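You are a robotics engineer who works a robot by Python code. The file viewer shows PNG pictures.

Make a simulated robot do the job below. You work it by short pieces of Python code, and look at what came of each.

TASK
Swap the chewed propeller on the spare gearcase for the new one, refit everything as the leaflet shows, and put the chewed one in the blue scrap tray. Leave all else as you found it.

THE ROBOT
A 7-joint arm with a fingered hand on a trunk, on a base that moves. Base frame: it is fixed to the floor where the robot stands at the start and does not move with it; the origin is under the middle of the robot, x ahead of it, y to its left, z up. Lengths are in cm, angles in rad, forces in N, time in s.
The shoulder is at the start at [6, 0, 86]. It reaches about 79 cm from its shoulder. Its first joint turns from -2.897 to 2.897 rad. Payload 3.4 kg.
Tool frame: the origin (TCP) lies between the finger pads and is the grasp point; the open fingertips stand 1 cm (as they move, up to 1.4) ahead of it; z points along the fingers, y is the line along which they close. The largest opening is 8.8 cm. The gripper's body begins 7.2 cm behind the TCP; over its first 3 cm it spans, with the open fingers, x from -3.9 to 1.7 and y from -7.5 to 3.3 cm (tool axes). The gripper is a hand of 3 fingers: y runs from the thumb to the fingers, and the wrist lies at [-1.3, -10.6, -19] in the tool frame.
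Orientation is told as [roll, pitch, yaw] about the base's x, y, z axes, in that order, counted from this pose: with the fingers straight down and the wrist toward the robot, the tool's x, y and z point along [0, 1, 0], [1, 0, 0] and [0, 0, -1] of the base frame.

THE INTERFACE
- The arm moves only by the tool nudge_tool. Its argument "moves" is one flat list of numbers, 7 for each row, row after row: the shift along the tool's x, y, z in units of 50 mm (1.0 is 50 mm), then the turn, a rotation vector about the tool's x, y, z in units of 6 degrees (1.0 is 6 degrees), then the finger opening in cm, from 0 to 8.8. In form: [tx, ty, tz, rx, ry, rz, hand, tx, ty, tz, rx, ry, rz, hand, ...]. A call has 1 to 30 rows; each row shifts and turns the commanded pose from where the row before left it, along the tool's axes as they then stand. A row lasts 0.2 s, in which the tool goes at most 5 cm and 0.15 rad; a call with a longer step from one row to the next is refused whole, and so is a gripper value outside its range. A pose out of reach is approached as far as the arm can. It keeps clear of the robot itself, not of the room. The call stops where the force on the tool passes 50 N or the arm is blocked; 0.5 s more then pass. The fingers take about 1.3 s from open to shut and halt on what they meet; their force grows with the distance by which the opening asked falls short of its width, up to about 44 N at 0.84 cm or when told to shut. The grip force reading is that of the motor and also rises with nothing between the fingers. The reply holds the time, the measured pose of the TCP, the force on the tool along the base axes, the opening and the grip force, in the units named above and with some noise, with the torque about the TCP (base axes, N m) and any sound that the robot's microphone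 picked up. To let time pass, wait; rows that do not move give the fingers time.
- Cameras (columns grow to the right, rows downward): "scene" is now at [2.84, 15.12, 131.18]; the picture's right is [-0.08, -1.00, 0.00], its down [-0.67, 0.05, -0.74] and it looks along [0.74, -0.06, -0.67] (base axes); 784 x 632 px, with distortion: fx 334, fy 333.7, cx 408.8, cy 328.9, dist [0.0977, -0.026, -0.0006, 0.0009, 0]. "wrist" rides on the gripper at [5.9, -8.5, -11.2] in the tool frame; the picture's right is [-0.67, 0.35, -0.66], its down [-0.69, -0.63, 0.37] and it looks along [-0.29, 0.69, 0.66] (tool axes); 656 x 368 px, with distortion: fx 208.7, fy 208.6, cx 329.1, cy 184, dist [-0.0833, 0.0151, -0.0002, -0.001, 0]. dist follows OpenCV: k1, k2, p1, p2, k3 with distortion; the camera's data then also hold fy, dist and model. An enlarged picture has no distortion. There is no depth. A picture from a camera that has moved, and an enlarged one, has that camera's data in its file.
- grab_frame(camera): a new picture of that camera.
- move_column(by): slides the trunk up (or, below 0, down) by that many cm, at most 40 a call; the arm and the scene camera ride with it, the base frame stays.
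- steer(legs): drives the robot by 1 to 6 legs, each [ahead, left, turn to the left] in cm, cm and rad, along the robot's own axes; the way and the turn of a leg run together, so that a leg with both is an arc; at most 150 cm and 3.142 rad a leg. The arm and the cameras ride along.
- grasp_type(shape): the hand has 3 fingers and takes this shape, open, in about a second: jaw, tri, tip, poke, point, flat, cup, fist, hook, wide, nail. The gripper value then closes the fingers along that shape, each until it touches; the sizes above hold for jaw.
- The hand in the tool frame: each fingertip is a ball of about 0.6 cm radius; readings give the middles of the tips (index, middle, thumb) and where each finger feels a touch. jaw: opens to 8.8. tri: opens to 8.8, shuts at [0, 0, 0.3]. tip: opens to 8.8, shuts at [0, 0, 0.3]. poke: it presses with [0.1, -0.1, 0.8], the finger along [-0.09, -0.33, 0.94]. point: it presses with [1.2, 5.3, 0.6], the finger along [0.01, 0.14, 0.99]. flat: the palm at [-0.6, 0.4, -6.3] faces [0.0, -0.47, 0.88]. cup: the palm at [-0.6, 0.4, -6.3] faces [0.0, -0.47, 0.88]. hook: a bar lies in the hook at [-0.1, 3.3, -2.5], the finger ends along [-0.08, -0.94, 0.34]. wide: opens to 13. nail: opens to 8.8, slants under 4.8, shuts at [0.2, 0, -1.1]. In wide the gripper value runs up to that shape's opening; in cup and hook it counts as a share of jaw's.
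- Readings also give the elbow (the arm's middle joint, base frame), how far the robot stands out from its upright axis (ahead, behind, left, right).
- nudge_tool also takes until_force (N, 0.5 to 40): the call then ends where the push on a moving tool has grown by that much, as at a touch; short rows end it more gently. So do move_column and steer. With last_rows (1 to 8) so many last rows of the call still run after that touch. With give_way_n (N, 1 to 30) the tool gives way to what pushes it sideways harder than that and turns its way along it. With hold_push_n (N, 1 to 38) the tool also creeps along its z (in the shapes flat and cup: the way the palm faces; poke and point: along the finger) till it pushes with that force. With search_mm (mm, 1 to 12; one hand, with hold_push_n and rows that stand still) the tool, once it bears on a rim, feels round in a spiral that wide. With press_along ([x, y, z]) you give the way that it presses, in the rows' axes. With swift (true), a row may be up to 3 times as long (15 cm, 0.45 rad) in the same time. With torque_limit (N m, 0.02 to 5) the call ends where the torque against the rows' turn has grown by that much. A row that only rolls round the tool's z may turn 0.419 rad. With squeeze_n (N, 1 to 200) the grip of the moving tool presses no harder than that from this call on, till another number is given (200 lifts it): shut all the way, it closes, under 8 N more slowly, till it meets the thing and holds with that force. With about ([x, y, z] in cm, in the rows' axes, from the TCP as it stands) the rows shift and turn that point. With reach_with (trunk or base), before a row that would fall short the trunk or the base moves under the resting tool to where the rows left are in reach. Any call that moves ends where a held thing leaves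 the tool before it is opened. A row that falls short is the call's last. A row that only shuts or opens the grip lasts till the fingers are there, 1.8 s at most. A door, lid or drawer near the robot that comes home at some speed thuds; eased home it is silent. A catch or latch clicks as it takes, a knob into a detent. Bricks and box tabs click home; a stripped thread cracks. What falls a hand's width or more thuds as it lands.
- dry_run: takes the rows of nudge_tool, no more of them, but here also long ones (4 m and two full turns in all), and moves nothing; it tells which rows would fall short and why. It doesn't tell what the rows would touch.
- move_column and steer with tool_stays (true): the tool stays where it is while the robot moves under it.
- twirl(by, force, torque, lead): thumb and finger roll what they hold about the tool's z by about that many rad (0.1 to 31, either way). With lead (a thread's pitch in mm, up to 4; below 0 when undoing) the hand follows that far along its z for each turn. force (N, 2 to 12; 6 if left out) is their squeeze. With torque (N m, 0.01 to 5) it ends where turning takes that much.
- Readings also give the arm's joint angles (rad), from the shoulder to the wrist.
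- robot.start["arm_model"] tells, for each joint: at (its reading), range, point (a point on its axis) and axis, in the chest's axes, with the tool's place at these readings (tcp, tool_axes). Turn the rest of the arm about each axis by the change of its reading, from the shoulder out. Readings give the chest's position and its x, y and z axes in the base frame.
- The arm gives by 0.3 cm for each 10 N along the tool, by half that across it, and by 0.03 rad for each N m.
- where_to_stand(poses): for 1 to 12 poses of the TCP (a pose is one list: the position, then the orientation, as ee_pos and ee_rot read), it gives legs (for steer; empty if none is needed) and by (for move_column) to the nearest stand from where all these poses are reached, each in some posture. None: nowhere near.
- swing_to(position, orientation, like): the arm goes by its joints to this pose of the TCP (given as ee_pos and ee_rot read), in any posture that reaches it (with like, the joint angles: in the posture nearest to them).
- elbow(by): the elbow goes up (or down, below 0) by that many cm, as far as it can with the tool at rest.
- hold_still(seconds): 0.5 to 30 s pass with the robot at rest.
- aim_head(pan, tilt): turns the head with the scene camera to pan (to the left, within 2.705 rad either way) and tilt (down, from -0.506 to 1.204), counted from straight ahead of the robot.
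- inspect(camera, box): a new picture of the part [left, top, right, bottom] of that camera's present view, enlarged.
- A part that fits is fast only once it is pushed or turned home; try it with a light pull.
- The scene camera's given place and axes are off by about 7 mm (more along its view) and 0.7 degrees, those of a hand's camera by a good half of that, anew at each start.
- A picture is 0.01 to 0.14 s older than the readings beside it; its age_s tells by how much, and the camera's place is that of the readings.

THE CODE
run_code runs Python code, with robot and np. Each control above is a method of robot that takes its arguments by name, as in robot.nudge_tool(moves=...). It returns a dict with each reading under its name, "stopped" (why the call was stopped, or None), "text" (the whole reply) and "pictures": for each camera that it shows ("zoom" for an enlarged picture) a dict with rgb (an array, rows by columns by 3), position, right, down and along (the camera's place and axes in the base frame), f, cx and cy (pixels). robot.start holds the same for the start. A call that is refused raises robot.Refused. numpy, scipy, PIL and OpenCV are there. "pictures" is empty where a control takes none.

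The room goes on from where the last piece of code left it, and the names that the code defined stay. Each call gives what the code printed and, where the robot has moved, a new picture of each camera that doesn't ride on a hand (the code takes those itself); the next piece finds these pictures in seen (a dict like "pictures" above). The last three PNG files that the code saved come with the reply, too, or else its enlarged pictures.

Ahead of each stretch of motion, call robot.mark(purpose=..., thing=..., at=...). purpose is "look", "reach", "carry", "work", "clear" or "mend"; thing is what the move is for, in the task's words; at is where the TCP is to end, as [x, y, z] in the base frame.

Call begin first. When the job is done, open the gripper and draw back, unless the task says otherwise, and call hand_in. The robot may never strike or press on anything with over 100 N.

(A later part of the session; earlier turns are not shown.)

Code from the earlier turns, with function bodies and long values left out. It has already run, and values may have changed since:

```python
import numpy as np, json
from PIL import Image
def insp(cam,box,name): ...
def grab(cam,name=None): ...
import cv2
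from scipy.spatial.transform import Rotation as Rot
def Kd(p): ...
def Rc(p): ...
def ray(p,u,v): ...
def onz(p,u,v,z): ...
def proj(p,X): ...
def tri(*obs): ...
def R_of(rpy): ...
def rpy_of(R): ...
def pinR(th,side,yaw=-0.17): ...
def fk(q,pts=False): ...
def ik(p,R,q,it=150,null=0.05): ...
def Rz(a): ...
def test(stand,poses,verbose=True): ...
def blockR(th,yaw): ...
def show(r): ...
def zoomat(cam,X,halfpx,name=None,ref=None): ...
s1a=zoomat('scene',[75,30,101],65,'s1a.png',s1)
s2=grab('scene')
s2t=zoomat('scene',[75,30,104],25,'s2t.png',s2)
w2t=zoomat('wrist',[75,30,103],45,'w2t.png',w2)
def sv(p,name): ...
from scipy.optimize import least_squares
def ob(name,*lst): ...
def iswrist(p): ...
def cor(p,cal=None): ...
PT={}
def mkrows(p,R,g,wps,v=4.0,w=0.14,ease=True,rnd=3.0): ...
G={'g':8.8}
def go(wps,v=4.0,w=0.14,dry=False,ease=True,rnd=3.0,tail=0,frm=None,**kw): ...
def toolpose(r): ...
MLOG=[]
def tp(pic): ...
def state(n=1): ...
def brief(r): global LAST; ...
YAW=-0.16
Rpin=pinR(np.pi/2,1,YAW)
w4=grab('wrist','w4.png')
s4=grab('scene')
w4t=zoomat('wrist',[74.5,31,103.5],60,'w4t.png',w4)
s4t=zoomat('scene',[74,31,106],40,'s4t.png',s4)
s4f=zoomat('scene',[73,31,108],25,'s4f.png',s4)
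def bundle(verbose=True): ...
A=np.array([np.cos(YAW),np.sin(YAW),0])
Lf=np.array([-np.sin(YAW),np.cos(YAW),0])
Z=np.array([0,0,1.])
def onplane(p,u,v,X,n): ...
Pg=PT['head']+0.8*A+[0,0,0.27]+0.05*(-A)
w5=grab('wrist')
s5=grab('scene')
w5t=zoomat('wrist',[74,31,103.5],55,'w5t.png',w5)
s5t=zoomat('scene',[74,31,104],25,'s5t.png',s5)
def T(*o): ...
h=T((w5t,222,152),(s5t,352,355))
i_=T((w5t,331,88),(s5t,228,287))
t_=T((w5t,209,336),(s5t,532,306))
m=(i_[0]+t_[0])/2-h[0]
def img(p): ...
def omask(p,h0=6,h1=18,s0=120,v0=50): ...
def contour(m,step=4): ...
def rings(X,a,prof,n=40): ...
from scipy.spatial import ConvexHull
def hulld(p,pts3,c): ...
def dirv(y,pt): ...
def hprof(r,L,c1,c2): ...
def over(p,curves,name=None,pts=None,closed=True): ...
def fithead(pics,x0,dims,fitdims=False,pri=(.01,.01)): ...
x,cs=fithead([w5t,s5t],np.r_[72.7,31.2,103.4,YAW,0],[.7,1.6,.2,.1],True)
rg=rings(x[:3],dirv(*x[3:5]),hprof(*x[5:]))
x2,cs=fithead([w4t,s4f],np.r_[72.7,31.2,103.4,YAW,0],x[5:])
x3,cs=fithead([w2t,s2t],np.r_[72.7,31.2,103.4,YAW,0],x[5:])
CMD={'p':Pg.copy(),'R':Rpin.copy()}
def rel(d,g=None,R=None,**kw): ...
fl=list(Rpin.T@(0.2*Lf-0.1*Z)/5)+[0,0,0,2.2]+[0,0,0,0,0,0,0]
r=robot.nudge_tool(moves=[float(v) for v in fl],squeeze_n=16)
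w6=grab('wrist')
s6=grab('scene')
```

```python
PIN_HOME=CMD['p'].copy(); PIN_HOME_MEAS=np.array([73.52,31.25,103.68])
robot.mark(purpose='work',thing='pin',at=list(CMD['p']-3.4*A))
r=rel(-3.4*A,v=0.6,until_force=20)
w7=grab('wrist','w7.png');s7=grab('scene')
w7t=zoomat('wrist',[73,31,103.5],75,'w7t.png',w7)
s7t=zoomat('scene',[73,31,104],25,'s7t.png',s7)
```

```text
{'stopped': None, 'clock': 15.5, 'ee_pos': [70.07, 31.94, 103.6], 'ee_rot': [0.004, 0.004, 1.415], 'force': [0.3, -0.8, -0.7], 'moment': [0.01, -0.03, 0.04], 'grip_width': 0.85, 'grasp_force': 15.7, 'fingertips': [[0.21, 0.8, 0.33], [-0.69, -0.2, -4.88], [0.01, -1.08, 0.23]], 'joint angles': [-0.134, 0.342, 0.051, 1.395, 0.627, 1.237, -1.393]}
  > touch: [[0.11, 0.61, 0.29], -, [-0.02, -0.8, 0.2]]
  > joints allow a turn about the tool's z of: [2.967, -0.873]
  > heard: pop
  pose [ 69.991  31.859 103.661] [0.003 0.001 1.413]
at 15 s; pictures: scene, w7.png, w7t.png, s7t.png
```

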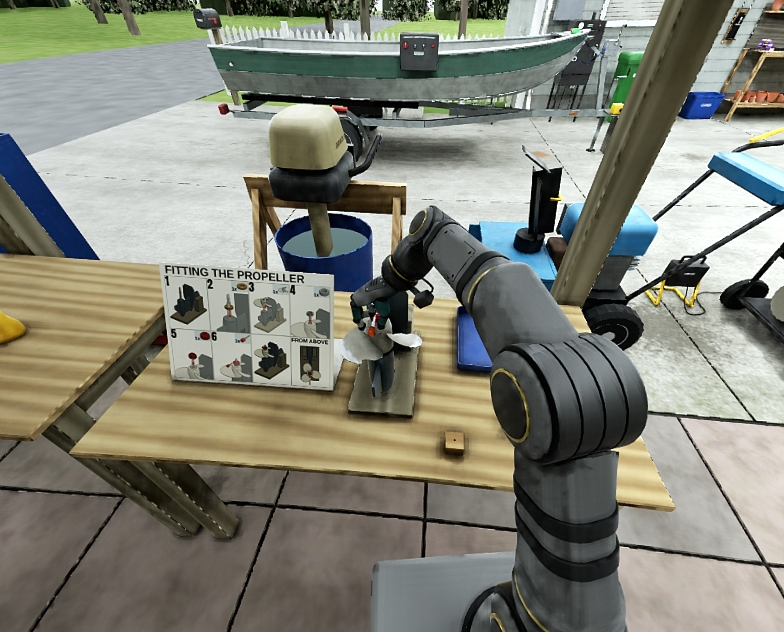

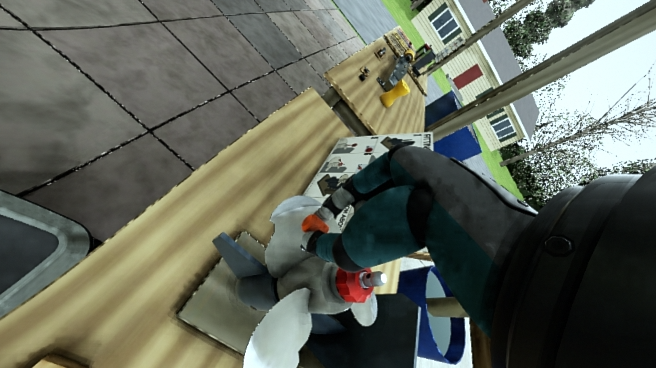

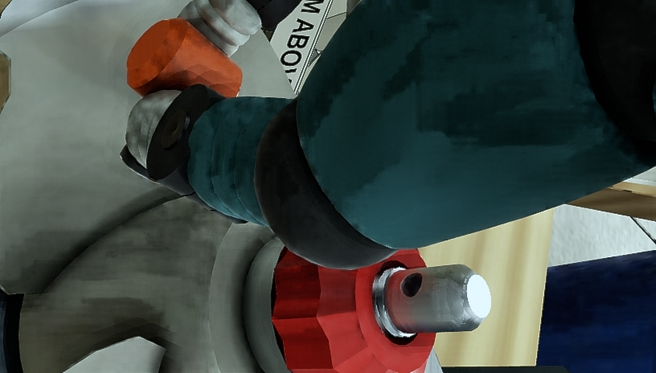

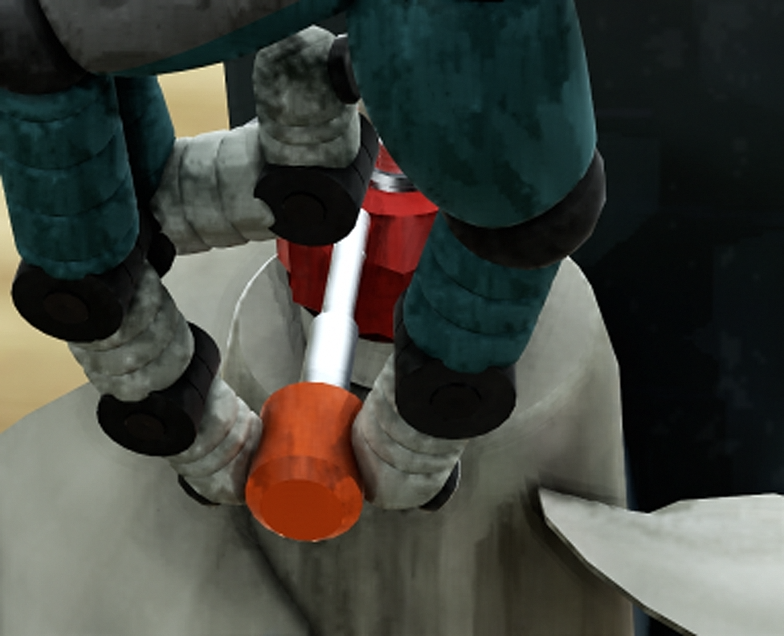

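```python
def to(wps,**kw):
    p0,R0=CMD['p'].copy(),CMD['R'].copy()
    r=go(wps,frm=(p0,R0),**kw)
    if not kw.get('dry'):
        CMD['p']=np.array(wps[-1][0],float)
        for a in wps:
            if len(a)>1 and a[1] is not None: CMD['R']=a[1]
        if r['stopped']: sync(r)
    return r
def sync(r):
    p,R,_=state();CMD['p']=(p+np.array(r['ee_pos']))/2
CMD['p']=np.array([70.05,31.88,103.65])
robot.mark(purpose='carry',thing='pin',at=[68.5,15,75.1])
wp=[([68,28,104.5],),([67.5,16,102],),([68.5,15,90],),([68.5,15,76.6],)]
to(wp,dry=True)
r=to(wp)
w8=grab('wrist','w8.png')
r=to([([68.5,15,74.4],)],v=0.3,until_force=2.5,ease=False)
w9=grab('wrist','w9.png')
w9t=zoomat('wrist',CMD['p'],60,'w9t.png',w9)
```

```text
13 every row is in reach
fingertips at the last pose, as now bent (base frame): [[68.3, 16.0, 76.3], [69.1, 14.8, 81.5], [68.2, 14.0, 76.4]]
{'stopped': None, 'clock': 18.9, 'ee_pos': [68.22, 15.16, 76.54], 'ee_rot': [0.004, 0.004, 1.415], 'force': [0.1, -0.1, 0.5], 'moment': [0.0, -0.01, -0.03], 'grip_width': 0.77, 'grasp_force': 15.9, 'fingertips': [[0.08, 0.9, 0.27], [-0.69, -0.2, -4.88], [-0.23, -1.08, 0.27]], 'joint angles': [0.175, 0.738, -0.063, 1.742, 0.894, 0.949, -2.283]}
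  > touch: [[0.01, 0.75, 0.27], -, [-0.12, -0.73, 0.21]]
  > joints allow a turn about the tool's z of: [6.283, -2.269]
  pose [68.261 14.884 76.618] [0.004 0.001 1.413]
{'stopped': "stopped in row 8: the force on the tool changed by as much as was asked; the commanded pose now lies on the row's line, as far along as the tool got", 'clock': 21.0, 'ee_pos': [68.33, 15.03, 74.98], 'ee_rot': [0.004, 0.004, 1.415], 'force': [0.4, -0.1, 2.3], 'moment': [0.02, 0.0, -0.01], 'grip_width': 0.78, 'grasp_force': 16.0, 'fingertips': [[0.08, 0.9, 0.27], [-0.69, -0.2, -4.88], [0.08, -1.1, 0.2]], 'joint angles': [0.182, 0.782, -0.051, 1.728, 0.908, 0.923, -2.307]}
  > touch: [[0.14, 0.77, 0.42], -, [0.08, -0.75, 0.22]]
  > joints allow a turn about the tool's z of: [1.396, -2.269]
  > stopped in row 8: the force on the tool changed by as much as was asked; the commanded pose now lies on the row's line, as far along as the tool got
  pose [68.257 15.029 74.902] [0.003 0.002 1.414]
at 21 s; pictures: scene, w8.png, w9.png, w9t.png
```

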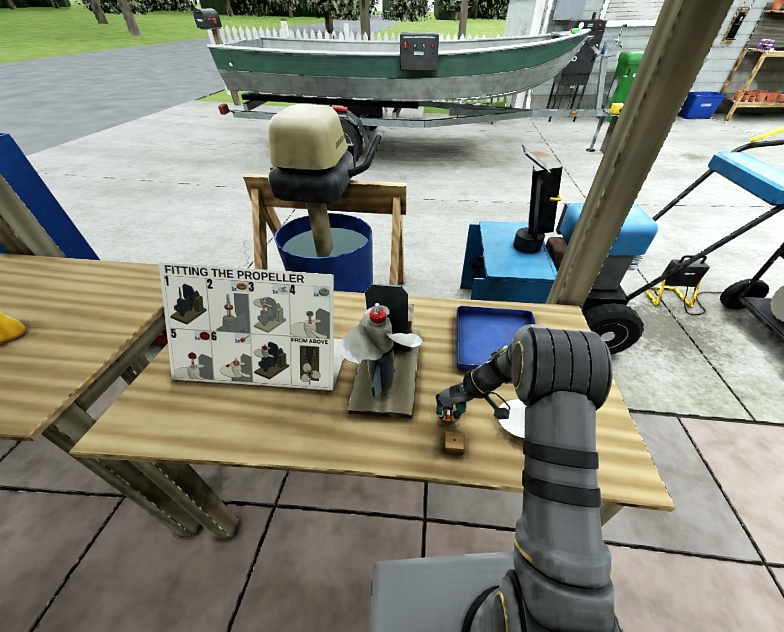

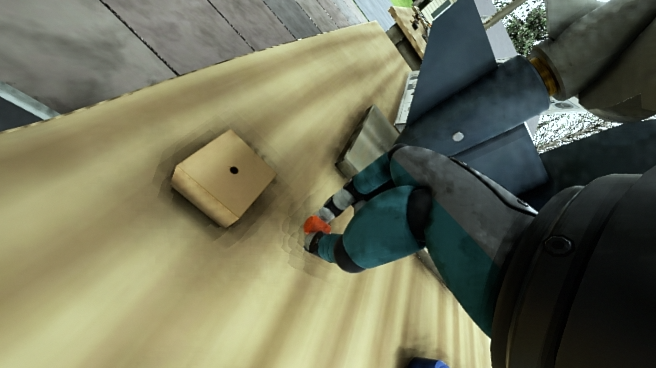

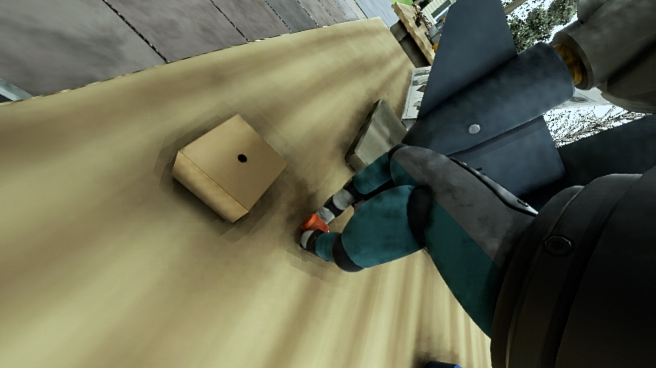

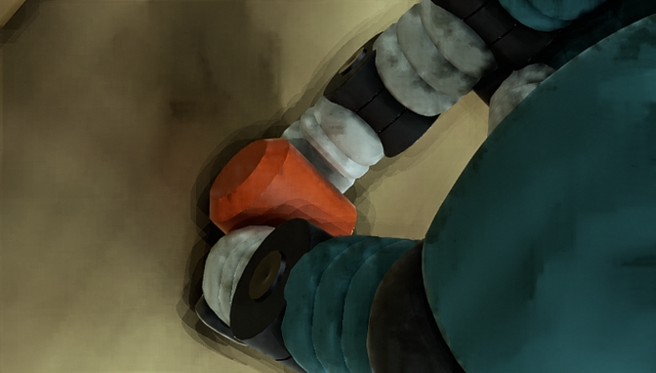

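```python
w9w=zoomat('wrist',[76.3,30.5,93.5],50,'w9w.png',w9)
robot.mark(purpose='clear',thing='pin',at=[68.3,15,79])
r=robot.nudge_tool(moves=[0,0,0,0,0,0,1.2, 0,0,0,0,0,0,1.7, 0,0,0,0,0,0,2.2]);G['g']=2.2;brief(r)
w10=grab('wrist');w10t=zoomat('wrist',CMD['p'],60,'w10t.png',w10)
s10=grab('scene');s10t=zoomat('scene',[69.5,15,75.5],25,'s10t.png',s10)
```

```text
{'stopped': None, 'clock': 22.9, 'ee_pos': [68.4, 15.21, 74.97], 'ee_rot': [0.004, 0.004, 1.415], 'force': [1.3, -0.4, 1.3], 'moment': [0.01, 0.01, 0.01], 'grip_width': 2.0, 'grasp_force': 0.1, 'fingertips': [[0.14, 1.1, 0.22], [-0.72, -0.34, -4.29], [0.01, -0.96, 0.09]], 'joint angles': [0.18, 0.784, -0.051, 1.724, 0.906, 0.923, -2.304]}
  > mean force: [-0.01, -0.27, 1.09]
  > touch: [[0.21, 0.8, 0.26], -, [-0.04, -0.57, 0.2]]
  > joints allow a turn about the tool's z of: [1.396, -2.269]
  pose [68.339 14.968 75.042] [0.003 0.002 1.412]
at 23 s; pictures: scene, w9w.png, w10t.png, s10t.png
```

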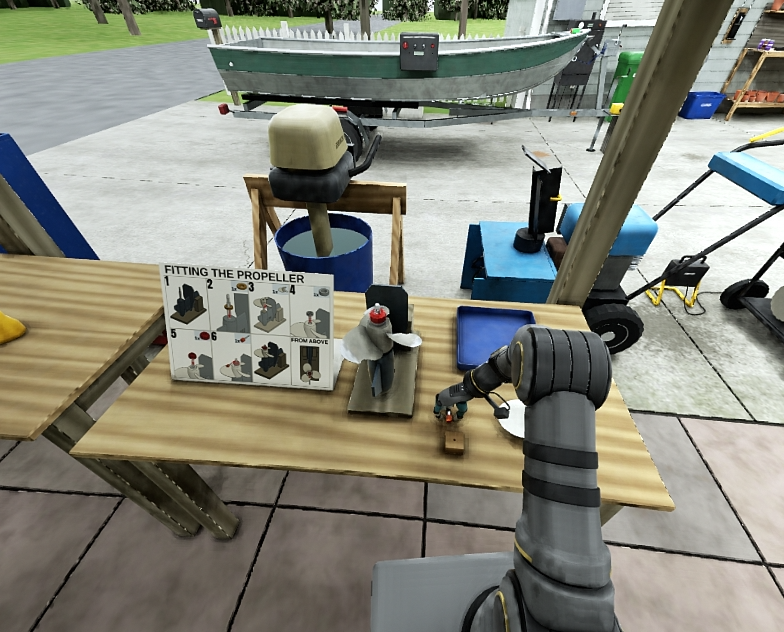

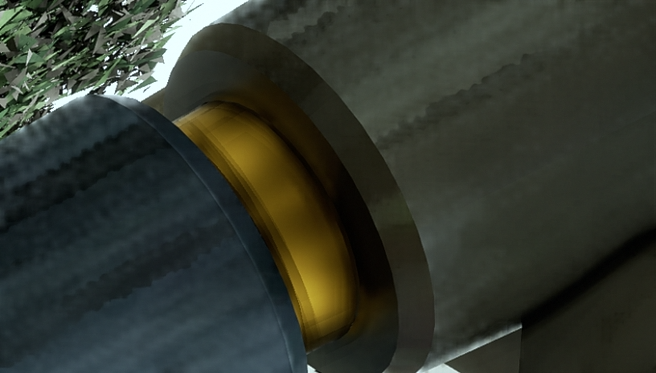

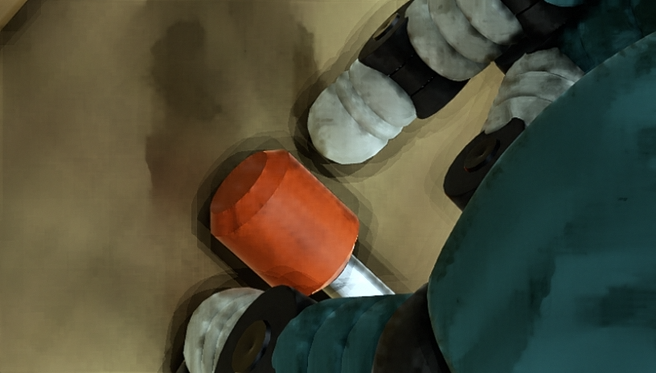

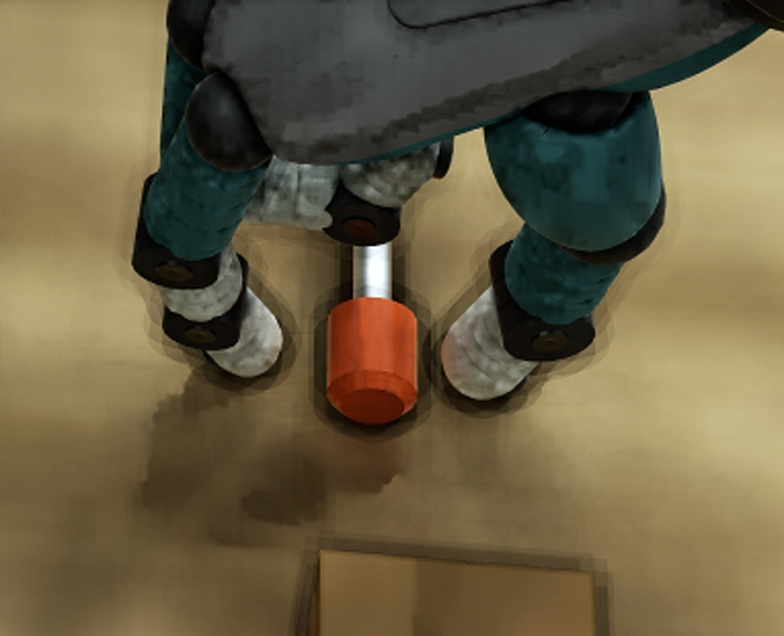

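```python
s10n=zoomat('scene',[76.3,30.5,102],25,'s10n.png',s10)
ob('top',(w7t,479,295))
print(T((w7t,479,295),(s10n,*proj(cor(s10n),PT['top'])[0])),proj(cor(w7t),PT['top']),proj(cor(s10n),PT['top']))
SH=np.array([76.40,30.55,104.57])
def stack(prof,X=None):
    X=SH if X is None else X
    return rings([X[0],X[1],0],Z,prof)
prof=[(104.57,.32),(102.75,.95),(102.1,1.65),(100.95,1.65),(100.0,1.4),(100.0,2.1)]
over(s10n,stack(prof),'a.png');over(w7t,stack(prof),'b.png');over(s1a,stack(prof+[(93.2,2.5)]),'c.png')
```

```text
(array([ 76.2 ,  30.54, 104.78]), [0.03, 0.03]) [[475.019 298.122]] [[345.891  86.737]]
at 23 s; pictures: a.png, b.png, c.png
```

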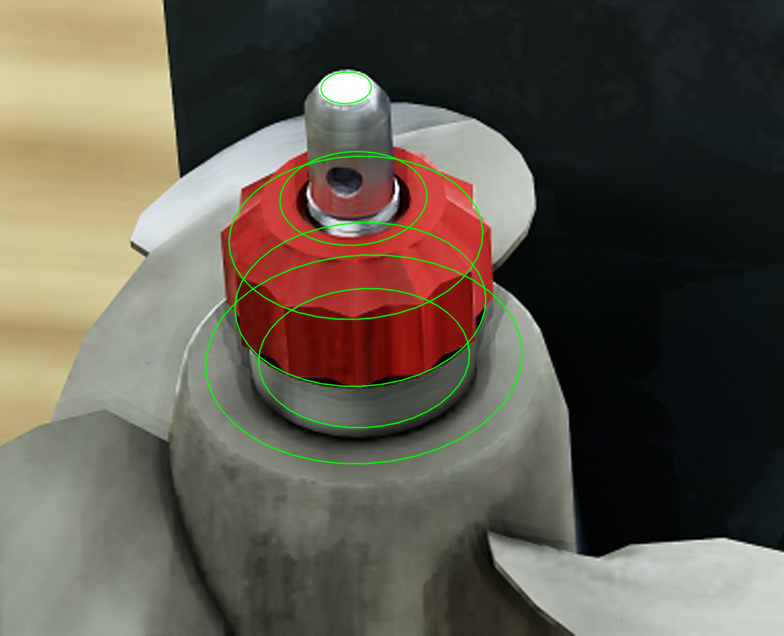

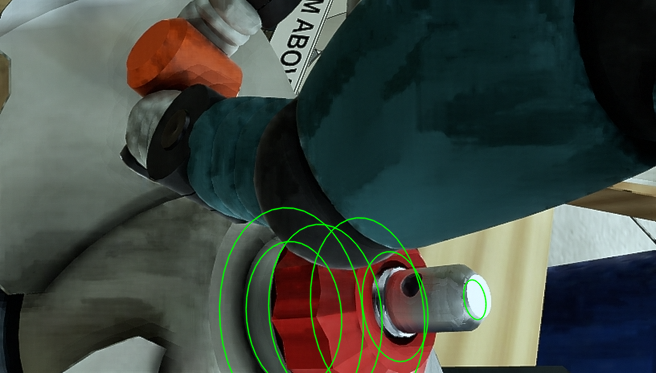

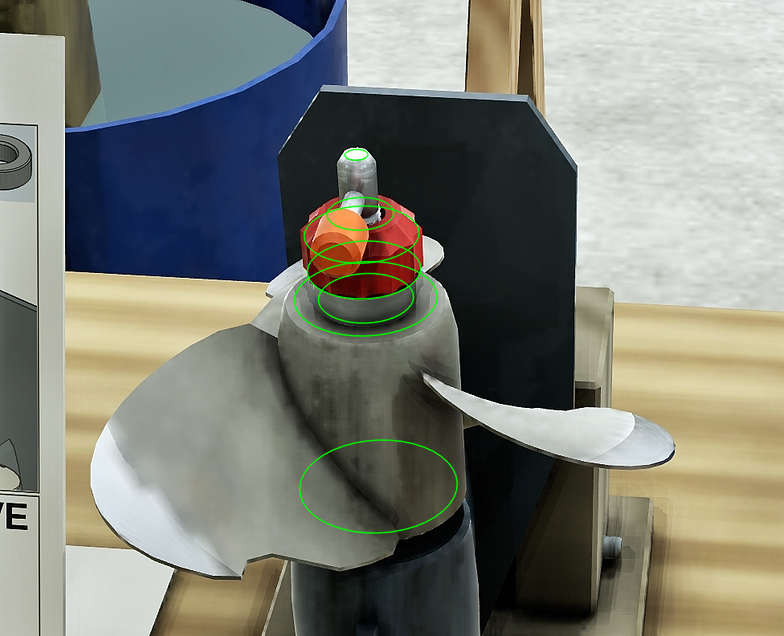

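```python
def intool(X,pic): 
    p,R=tp(pic);return R.T@(np.array(X)-p)
k=T((w5t,467,122),(s5t,341,108));print(k,intool(k[0],w5))
k=T((w10t,477,160),(s10t,357,226));print(k,intool(k[0],w10))
k=T((w10t,477,160),(s10t,357,226))
# same knuckle at opening 3.5, on the plane x_tool=-0.3
p4,R4=tp(w4)
for u,v in [(325,60),(205,58)]:
    print(intool(onplane(s4t,u,v,p4+R4@[-.3,0,0],R4[:,0]),w4))
s11=zoomat('scene',[68.3,15,78],30,'s11.png',s10)
w11=zoomat('wrist',CMD['p']+[0,0,2.5],70,'w11.png',w10)
```

```text
(array([ 73.78,  31.15, 106.47]), [0.05, 0.05]) [-0.33   0.381 -2.547]
(array([68.7 , 15.11, 77.7 ]), [0.02, 0.02]) [-0.345  0.2   -2.636]
[-0.3    0.34  -2.607]
[-0.3    2.559 -2.487]
at 23 s; pictures: s11.png, w11.png
```

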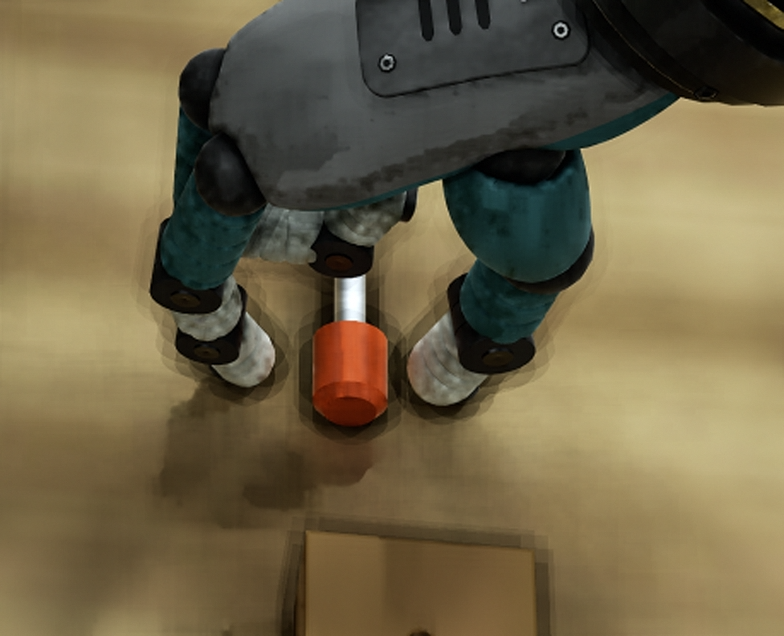

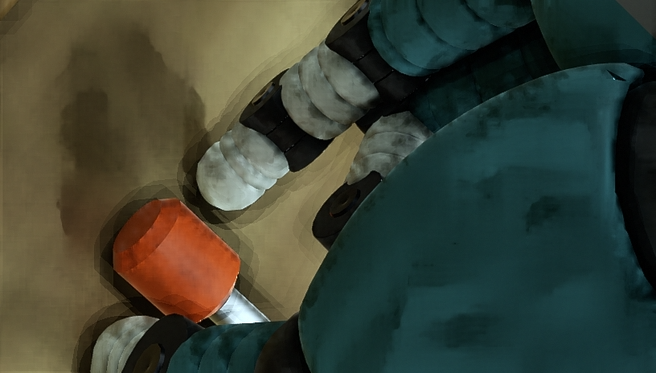

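```python
CMD['p']=np.array([68.32,15.05,74.97]);CMD['R']=R_of([0.0035,0.003,1.414])
PIN_TAB=CMD['p'].copy()
robot.mark(purpose='reach',thing='nut',at=[76.4,30.55,102.15])
wp=[([68.3,15,82],None,2.4),([68.5,16,101],None,3.5),([73,25,109],Rpin,5.0),([76.4,30.55,109],None,5.2),([76.4,30.55,103.6],None,5.2)]
to(wp,dry=True,rnd=2.5)
r=to(wp,rnd=2.5)
w12=grab('wrist');s12=grab('scene')
w12t=zoomat('wrist',[76.4,30.5,103],65,'w12t.png',w12)
s12t=zoomat('scene',[76.4,30.5,103],28,'s12t.png',s12)
s12p=zoomat('scene',[70,15,75],25,'s12p.png',s12)
```

```text
15 every row is in reach
fingertips at the last pose, as now bent (base frame): [[76.7, 32.3, 103.5], [77.1, 30.0, 107.7], [76.1, 28.6, 103.4]]
{'stopped': None, 'clock': 27.0, 'ee_pos': [76.48, 30.41, 103.78], 'ee_rot': [-0.005, -0.002, 1.414], 'force': [0.1, 0.5, 0.2], 'moment': [0.02, -0.03, -0.02], 'grip_width': 5.36, 'grasp_force': 0.1, 'fingertips': [[-0.05, 3.15, 0.42], [-0.74, -0.27, -4.04], [-0.04, -3.25, 0.31]], 'joint angles': [-0.115, 0.63, 0.016, 0.96, 0.621, 1.382, -1.356]}
  > joints allow a turn about the tool's z of: [2.618, -0.349]
  pose [ 76.574  30.366 103.756] [-0.003 -0.002  1.414]
at 27 s; pictures: scene, w12t.png, s12t.png, s12p.png
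```

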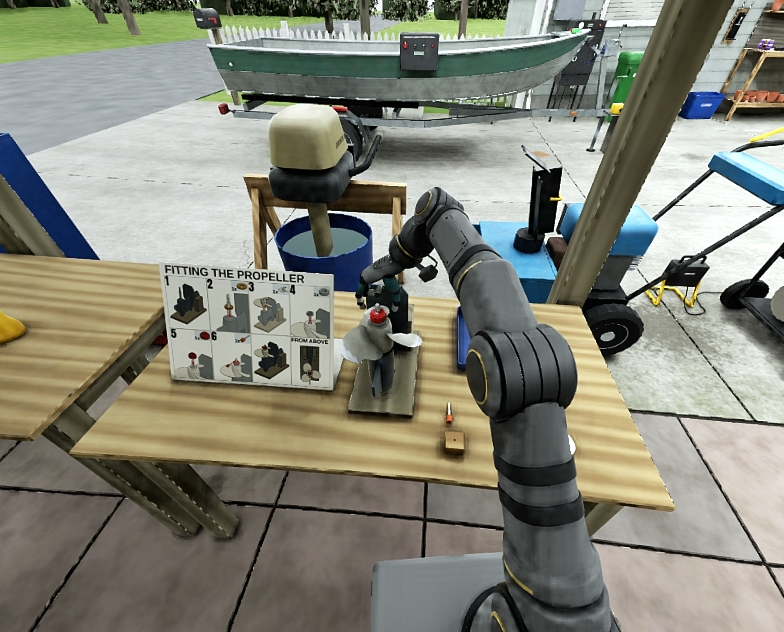

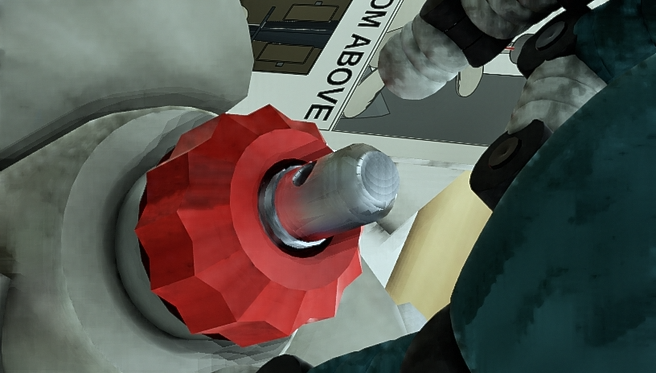

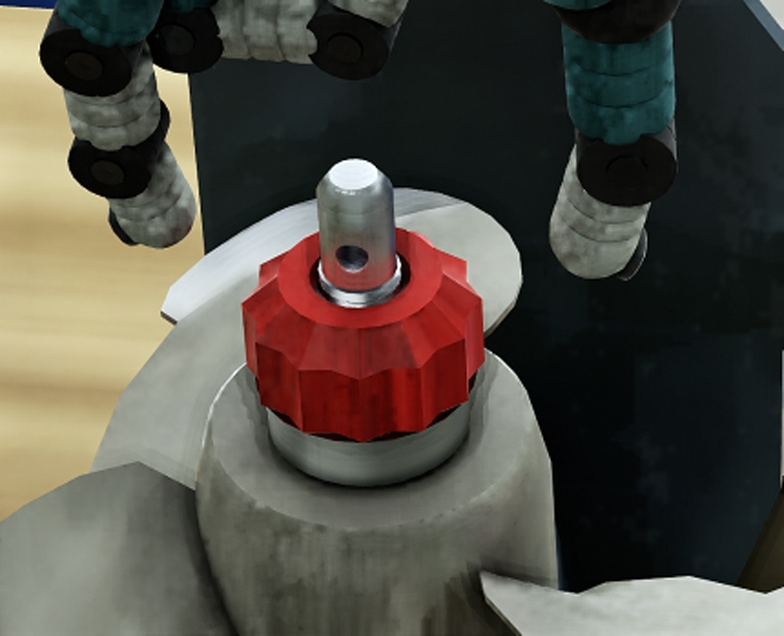

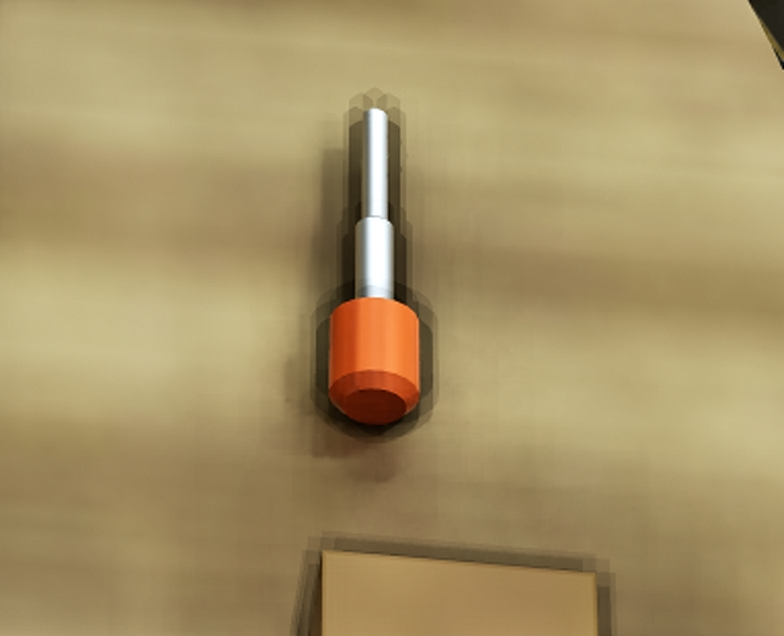

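```python
t=T((w12t,379,180),(s12t,354,174));i_=T((w12t,415,65),(s12t,153,207))
print(t,i_,intool(t[0],w12),intool(i_[0],w12))
p,R=tp(w12);tips=[p+R@np.array(x) for x in r['fingertips']]
print(proj(cor(s12t),tips),proj(cor(w12t),tips))
pe,Re=toolpose(r);print(proj(cor(s12t),[pe+Re@np.array(x) for x in r['fingertips']]))
print(np.array(MLOG).round(2),np.array(MLOG).mean(0))
```

```text
(array([ 76.6 ,  30.55, 104.41]), [0.0, 0.0]) (array([ 77.31,  33.52, 103.38]), [0.01, 0.01]) [ 0.001  0.187 -0.654] [-0.233  3.23   0.383]
[[155.855 217.178]
 [382.331 -46.688]
 [593.832 239.782]] [[403.922  61.429]
 [598.561 178.705]
 [228.002 417.646]]
[[152.488 220.024]
 [379.11  -43.796]
 [591.009 242.773]]
[[ 0.01  0.1   0.    0.   -0.    0.  ]
 [ 0.1   0.17  0.12  0.    0.    0.  ]
 [-0.01  0.13  0.09  0.   -0.    0.  ]
 [-0.07  0.09  0.06  0.    0.   -0.  ]
 [ 0.08  0.27  0.08  0.   -0.   -0.  ]
 [-0.07  0.01 -0.08  0.    0.   -0.  ]
 [-0.02  0.25  0.07  0.    0.   -0.  ]
 [ 0.1   0.03 -0.02 -0.   -0.    0.  ]] [ 0.015  0.131  0.04   0.002 -0.    -0.   ]
at 27 s; pictures: none, as the robot has not moved
```

```python
r=rel(CMD['R']@np.array([0.12,0.18,1.85]),g=4.4,v=1.0)
NUT_HOME=CMD['p'].copy()
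s13=grab('scene');s13t=zoomat('scene',[76.4,30.5,103],28,'s13t.png',s13)
robot.mark(purpose='work',thing='nut',at=list(CMD['p']))
r=robot.twirl(by=-6.28,force=9,lead=-2);brief(r)
w14=grab('wrist');s14=grab('scene')
w14t=zoomat('wrist',[76.4,30.5,103],65,'w14t.png',w14)
s14t=zoomat('scene',[76.4,30.5,103],28,'s14t.png',s14)
```

```text
{'stopped': None, 'clock': 28.2, 'ee_pos': [76.33, 30.62, 102.19], 'ee_rot': [-0.005, -0.002, 1.414], 'force': [0.6, -0.2, 1.6], 'moment': [0.05, 0.01, 0.02], 'grip_width': 4.31, 'grasp_force': 0.1, 'fingertips': [[-0.01, 2.68, 0.38], [-0.74, -0.27, -4.04], [0.0, -2.85, 0.22]], 'joint angles': [-0.148, 0.62, -0.038, 1.031, 0.661, 1.34, -1.403]}
  > touch: [-, [-0.33, 0.16, -2.32], -]
  > joints allow a turn about the tool's z of: [2.793, -0.349]
  pose [ 76.424  30.401 102.082] [-0.004 -0.003  1.413]
{'stopped': 'the grip shut on nothing', 'clock': 62.2, 'ee_pos': [75.41, 32.5, 102.42], 'ee_rot': [-0.002, 0.016, 1.086], 'force': [-5.8, 3.6, -1.1], 'moment': [0.02, 0.01, -0.05], 'grip_width': 0.0, 'grasp_force': 10.5, 'fingertips': [[0.24, -0.59, -0.02], [-0.77, -0.25, -4.94], [0.4, -1.28, 0.24]], 'joint angles': [-0.164, 0.443, 0.051, 1.285, 0.527, 1.047, -1.065]}
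  > mean force: [-5.66, 1.49, 0.19]
  > fingers rolled: -2.077
  > strokes: 3
  pose [ 75.315  32.332 102.442] [-0.002  0.017  1.086]
at 62 s; pictures: scene, s13t.png, w14t.png, s14t.png
```

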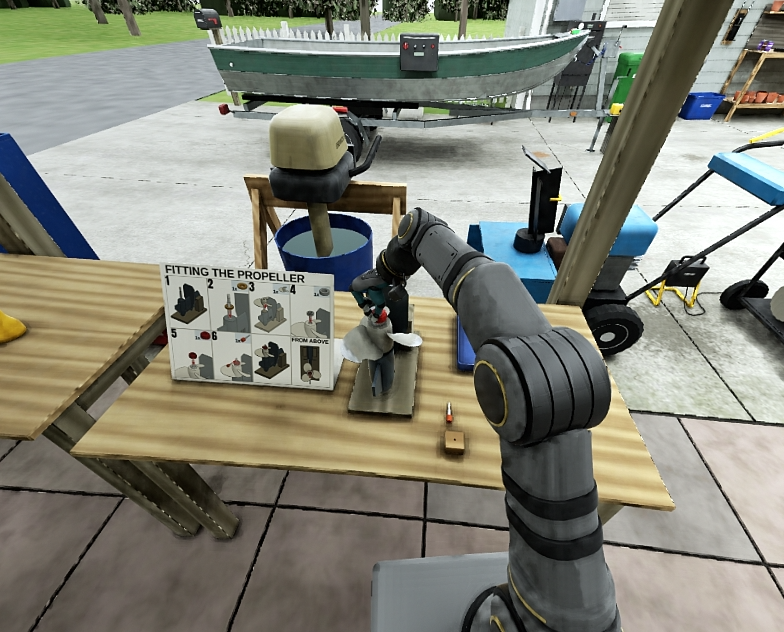

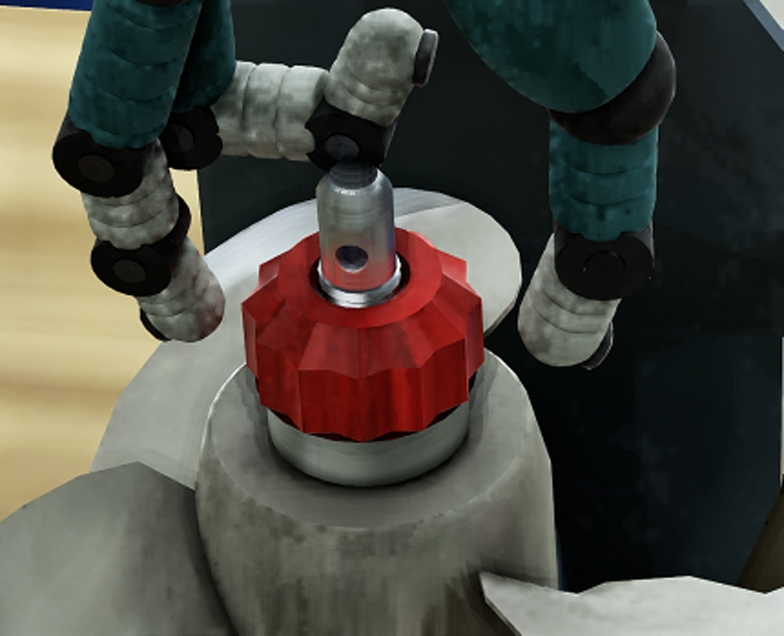

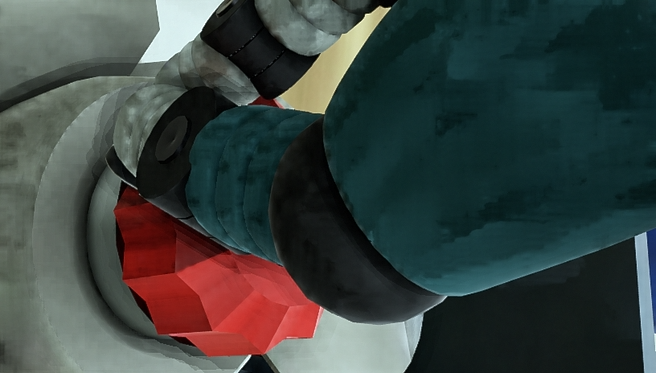

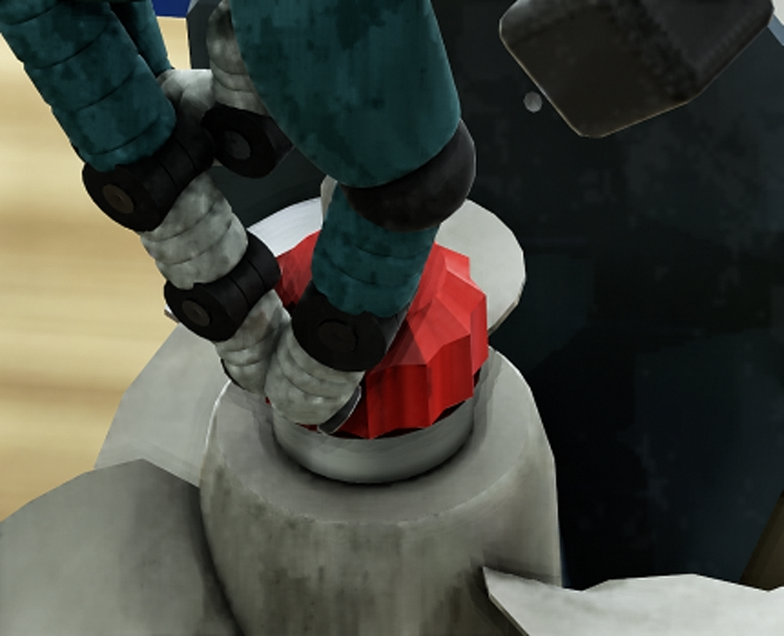

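```python
CMD['p']=np.array([75.37,32.42,102.43]);CMD['R']=R_of([-0.002,0.016,1.086]);G['g']=0
robot.mark(purpose='mend',thing='nut',at=[75.5,31.5,107])
wp=[([74.7,32.7,103.2],None,0.5),([74.9,32.4,106.3],None,1.5),([76.4,30.55,107.2],R_of([0,0,0.9]),3.0)]
r=to(wp,v=1.5,rnd=0.8)
r=robot.grasp_type(shape='tri');G['g']=8.8;brief(r)
w15=grab('wrist');s15=grab('scene')
w15t=zoomat('wrist',[76.4,30.5,103],65,'w15t.png',w15)
s15t=zoomat('scene',[76.4,30.5,103],28,'s15t.png',s15)
```

```text
{'stopped': None, 'clock': 64.4, 'ee_pos': [76.63, 30.35, 107.06], 'ee_rot': [-0.007, -0.002, 0.897], 'force': [-0.7, -0.9, -0.2], 'moment': [0.03, 0.04, 0.02], 'grip_width': 3.07, 'grasp_force': 0.0, 'fingertips': [[-0.04, 2.09, 0.31], [-0.67, -0.38, -3.85], [-0.03, -2.05, 0.14]], 'joint angles': [-0.175, 0.398, -0.002, 1.204, 0.471, 1.072, -0.859]}
  > joints allow a turn about the tool's z of: [2.094, -0.698]
  pose [ 76.646  30.336 107.213] [-0.006 -0.002  0.896]
{'stopped': None, 'clock': 65.3, 'ee_pos': [76.63, 30.36, 107.04], 'ee_rot': [-0.006, -0.002, 0.896], 'force': [0.8, -0.5, 0.3], 'moment': [-0.01, -0.02, 0.0], 'grip_width': 7.88, 'grasp_force': 0.2, 'fingertips': [[0.72, 4.88, 0.18], [-0.79, 4.46, 0.39], [0.1, -4.89, 0.21]], 'joint angles': [-0.175, 0.398, -0.003, 1.204, 0.471, 1.072, -0.857]}
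  pose [ 76.645  30.346 107.2  ] [-0.006 -0.002  0.896]
at 66 s; pictures: scene, w15t.png, s15t.png
```

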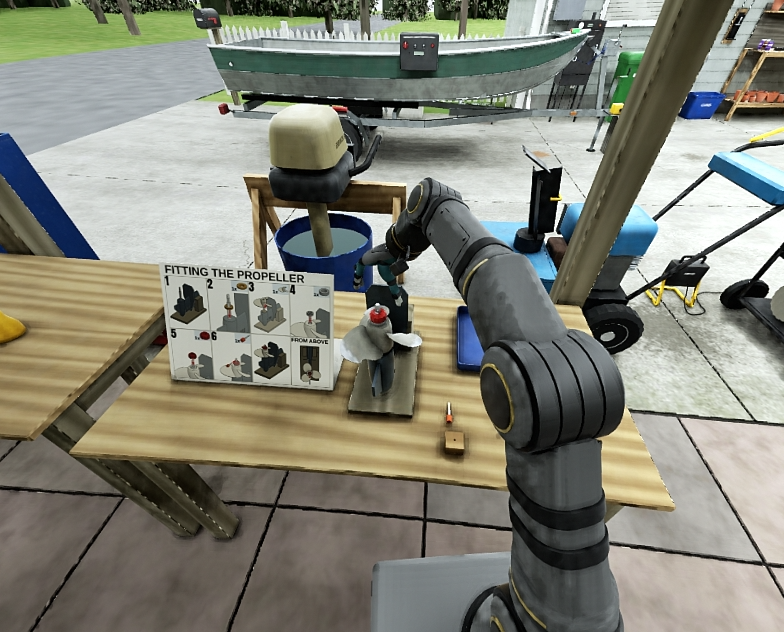

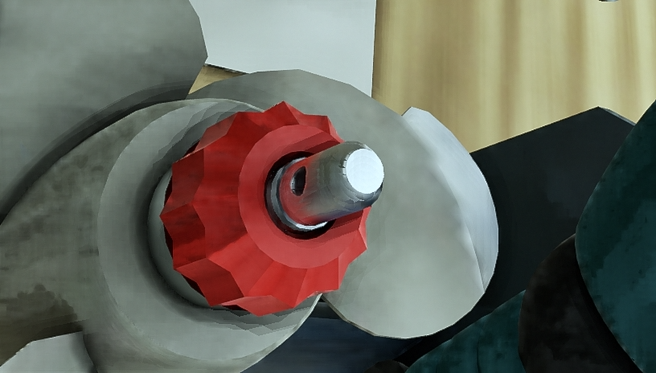

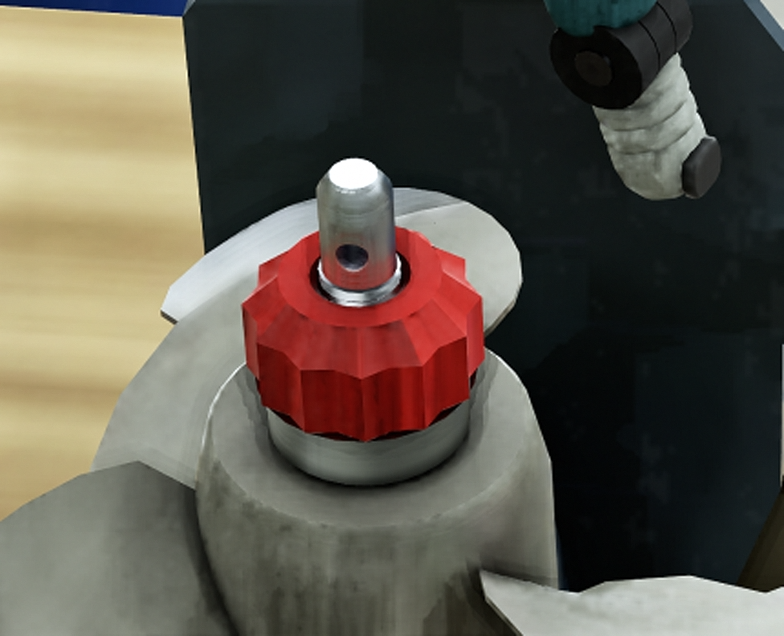

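```python
t=T((w15t,363,170),(s15t,353,173));print(t,intool(t[0],w15))
def meas(r):
    p,R,_=state();pe,Re=toolpose(r)
    return (p+pe)/2,Rot.from_matrix([R,Re]).mean().as_matrix()
def blend(r,k=0.5):
    p,R=meas(r);CMD['p']=CMD['p']+k*(p-CMD['p'])
    CMD['R']=CMD['R']@Rot.from_rotvec(k*Rot.from_matrix(CMD['R'].T@R).as_rotvec()).as_matrix()
blend(r,1.0)
SH=np.array([76.5,30.55,104.42])
for y0,y1 in [(-1.0,1.5),(-1.3,1.6)]:
    rows,_=mkrows(CMD['p'],CMD['R'],5.4,[([76.5,30.55,105],R_of([0,0,y0+.5]),5.4),([76.5,30.55,101.75],R_of([0,0,y0]),5.4)],ease=False)
    rows+= [[0,0,0,0,0,-(y1-y0)/10/np.radians(6),5.4]]*10
    print(len(rows),robot.dry_run(moves=[float(x) for q in rows for x in q])['text'])
test((21.0,13.86,0,101.07),[(str(y),[76.5,30.55,101.75],R_of([0,0,y])) for y in np.arange(1.6,-1.7,-.4)])
```

```text
(array([ 76.48,  30.59, 104.53]), [0.03, 0.03]) [0.298 0.083 2.668]
24 every row is in reach
fingertips at the last pose, as now bent (base frame): [[76.0, 35.7, 101.5], [77.5, 35.6, 101.4], [76.1, 25.6, 101.7]]
26 every row is in reach
fingertips at the last pose, as now bent (base frame): [[75.5, 35.6, 101.6], [77.0, 35.7, 101.5], [76.6, 25.6, 101.7]]
  1.6 0.0 0.55 [ 0.02  0.77  0.31  0.83  0.43  1.46 -1.43] elbow [ 47.  14. 118.]
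  1.2000000000000002 0.0 0.9 [ 0.09  0.54  0.35  1.19  0.41  1.1  -1.15] elbow [ 43.  14. 122.]
  0.8000000000000003 0.0 1.15 [ 0.01  0.38  0.26  1.42  0.34  0.83 -0.75] elbow [ 40.  15. 124.]
  0.40000000000000036 0.0 1.04 [-0.2   0.29  0.1   1.52  0.07  0.68 -0.16] elbow [ 38.  16. 125.]
  4.440892098500626e-16 0.0 1.04 [-0.46  0.3  -0.1   1.52 -0.29  0.74  0.53] elbow [ 37.  18. 125.]
  -0.39999999999999947 0.0 1.05 [-0.65  0.39 -0.25  1.41 -0.47  0.96  1.04] elbow [ 38.  21. 124.]
  -0.7999999999999994 0.0 0.77 [-0.82  0.57 -0.48  1.19 -0.38  1.24  1.33] elbow [ 40.  25. 121.]
  -1.1999999999999993 0.0 0.42 [-0.86  0.86 -0.77  0.82 -0.09  1.58  1.5 ] elbow [ 43.  28. 116.]
  -1.5999999999999992 3.32 0.0 [-0.58  1.17 -0.82  0.16  0.13  2.01  1.78] elbow [ 49.  25. 109.]
at 66 s; pictures: scene
```

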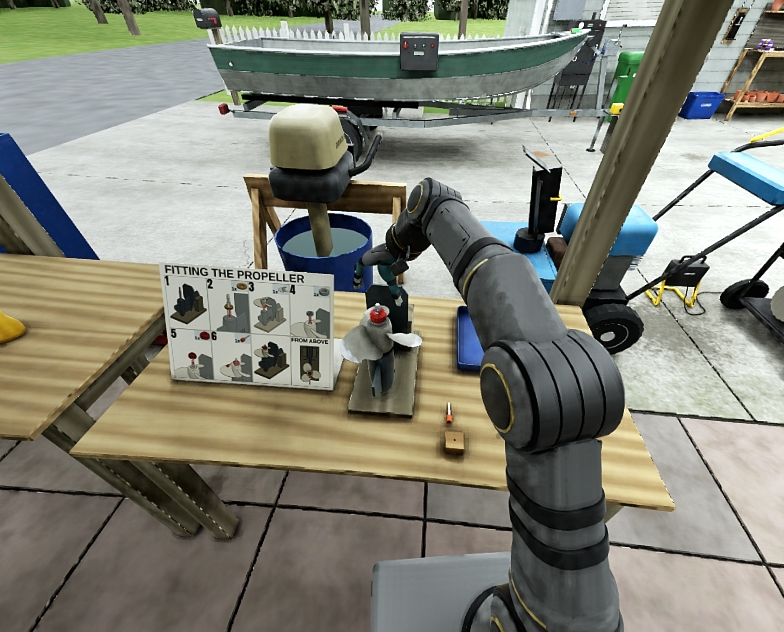

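```python
Y0,Y1=-1.1,1.52
robot.mark(purpose='reach',thing='nut',at=[76.48,30.57,101.8])
r=to([([76.48,30.57,105],R_of([0,0,Y0+.4]),5.6),([76.48,30.57,101.8],R_of([0,0,Y0]),5.0)],v=1.5,w=0.148)
w16=grab('wrist');s16=grab('scene')
w16t=zoomat('wrist',[76.4,30.5,103],65,'w16t.png',w16)
s16t=zoomat('scene',[76.4,30.5,103],28,'s16t.png',s16)
print(proj(cor(w16t),SH),proj(cor(s16t),SH))
```

```text
{'stopped': None, 'clock': 69.5, 'ee_pos': [76.43, 30.79, 101.78], 'ee_rot': [-0.004, 0.003, -1.102], 'force': [0.0, -0.5, 0.4], 'moment': [0.01, 0.01, -0.03], 'grip_width': 4.91, 'grasp_force': 0.0, 'fingertips': [[0.68, 3.14, 0.35], [-0.81, 3.05, 0.27], [0.02, -3.06, 0.28]], 'joint angles': [-0.777, 0.735, -0.482, 0.916, -0.326, 1.515, 1.524]}
  > joints allow a turn about the tool's z of: [0.175, -2.793]
  pose [ 76.469  30.549 101.8  ] [-0.004  0.    -1.1  ]
[[373.311 171.37 ]] [[356.819 176.753]]
at 69 s; pictures: scene, w16t.png, s16t.png
```

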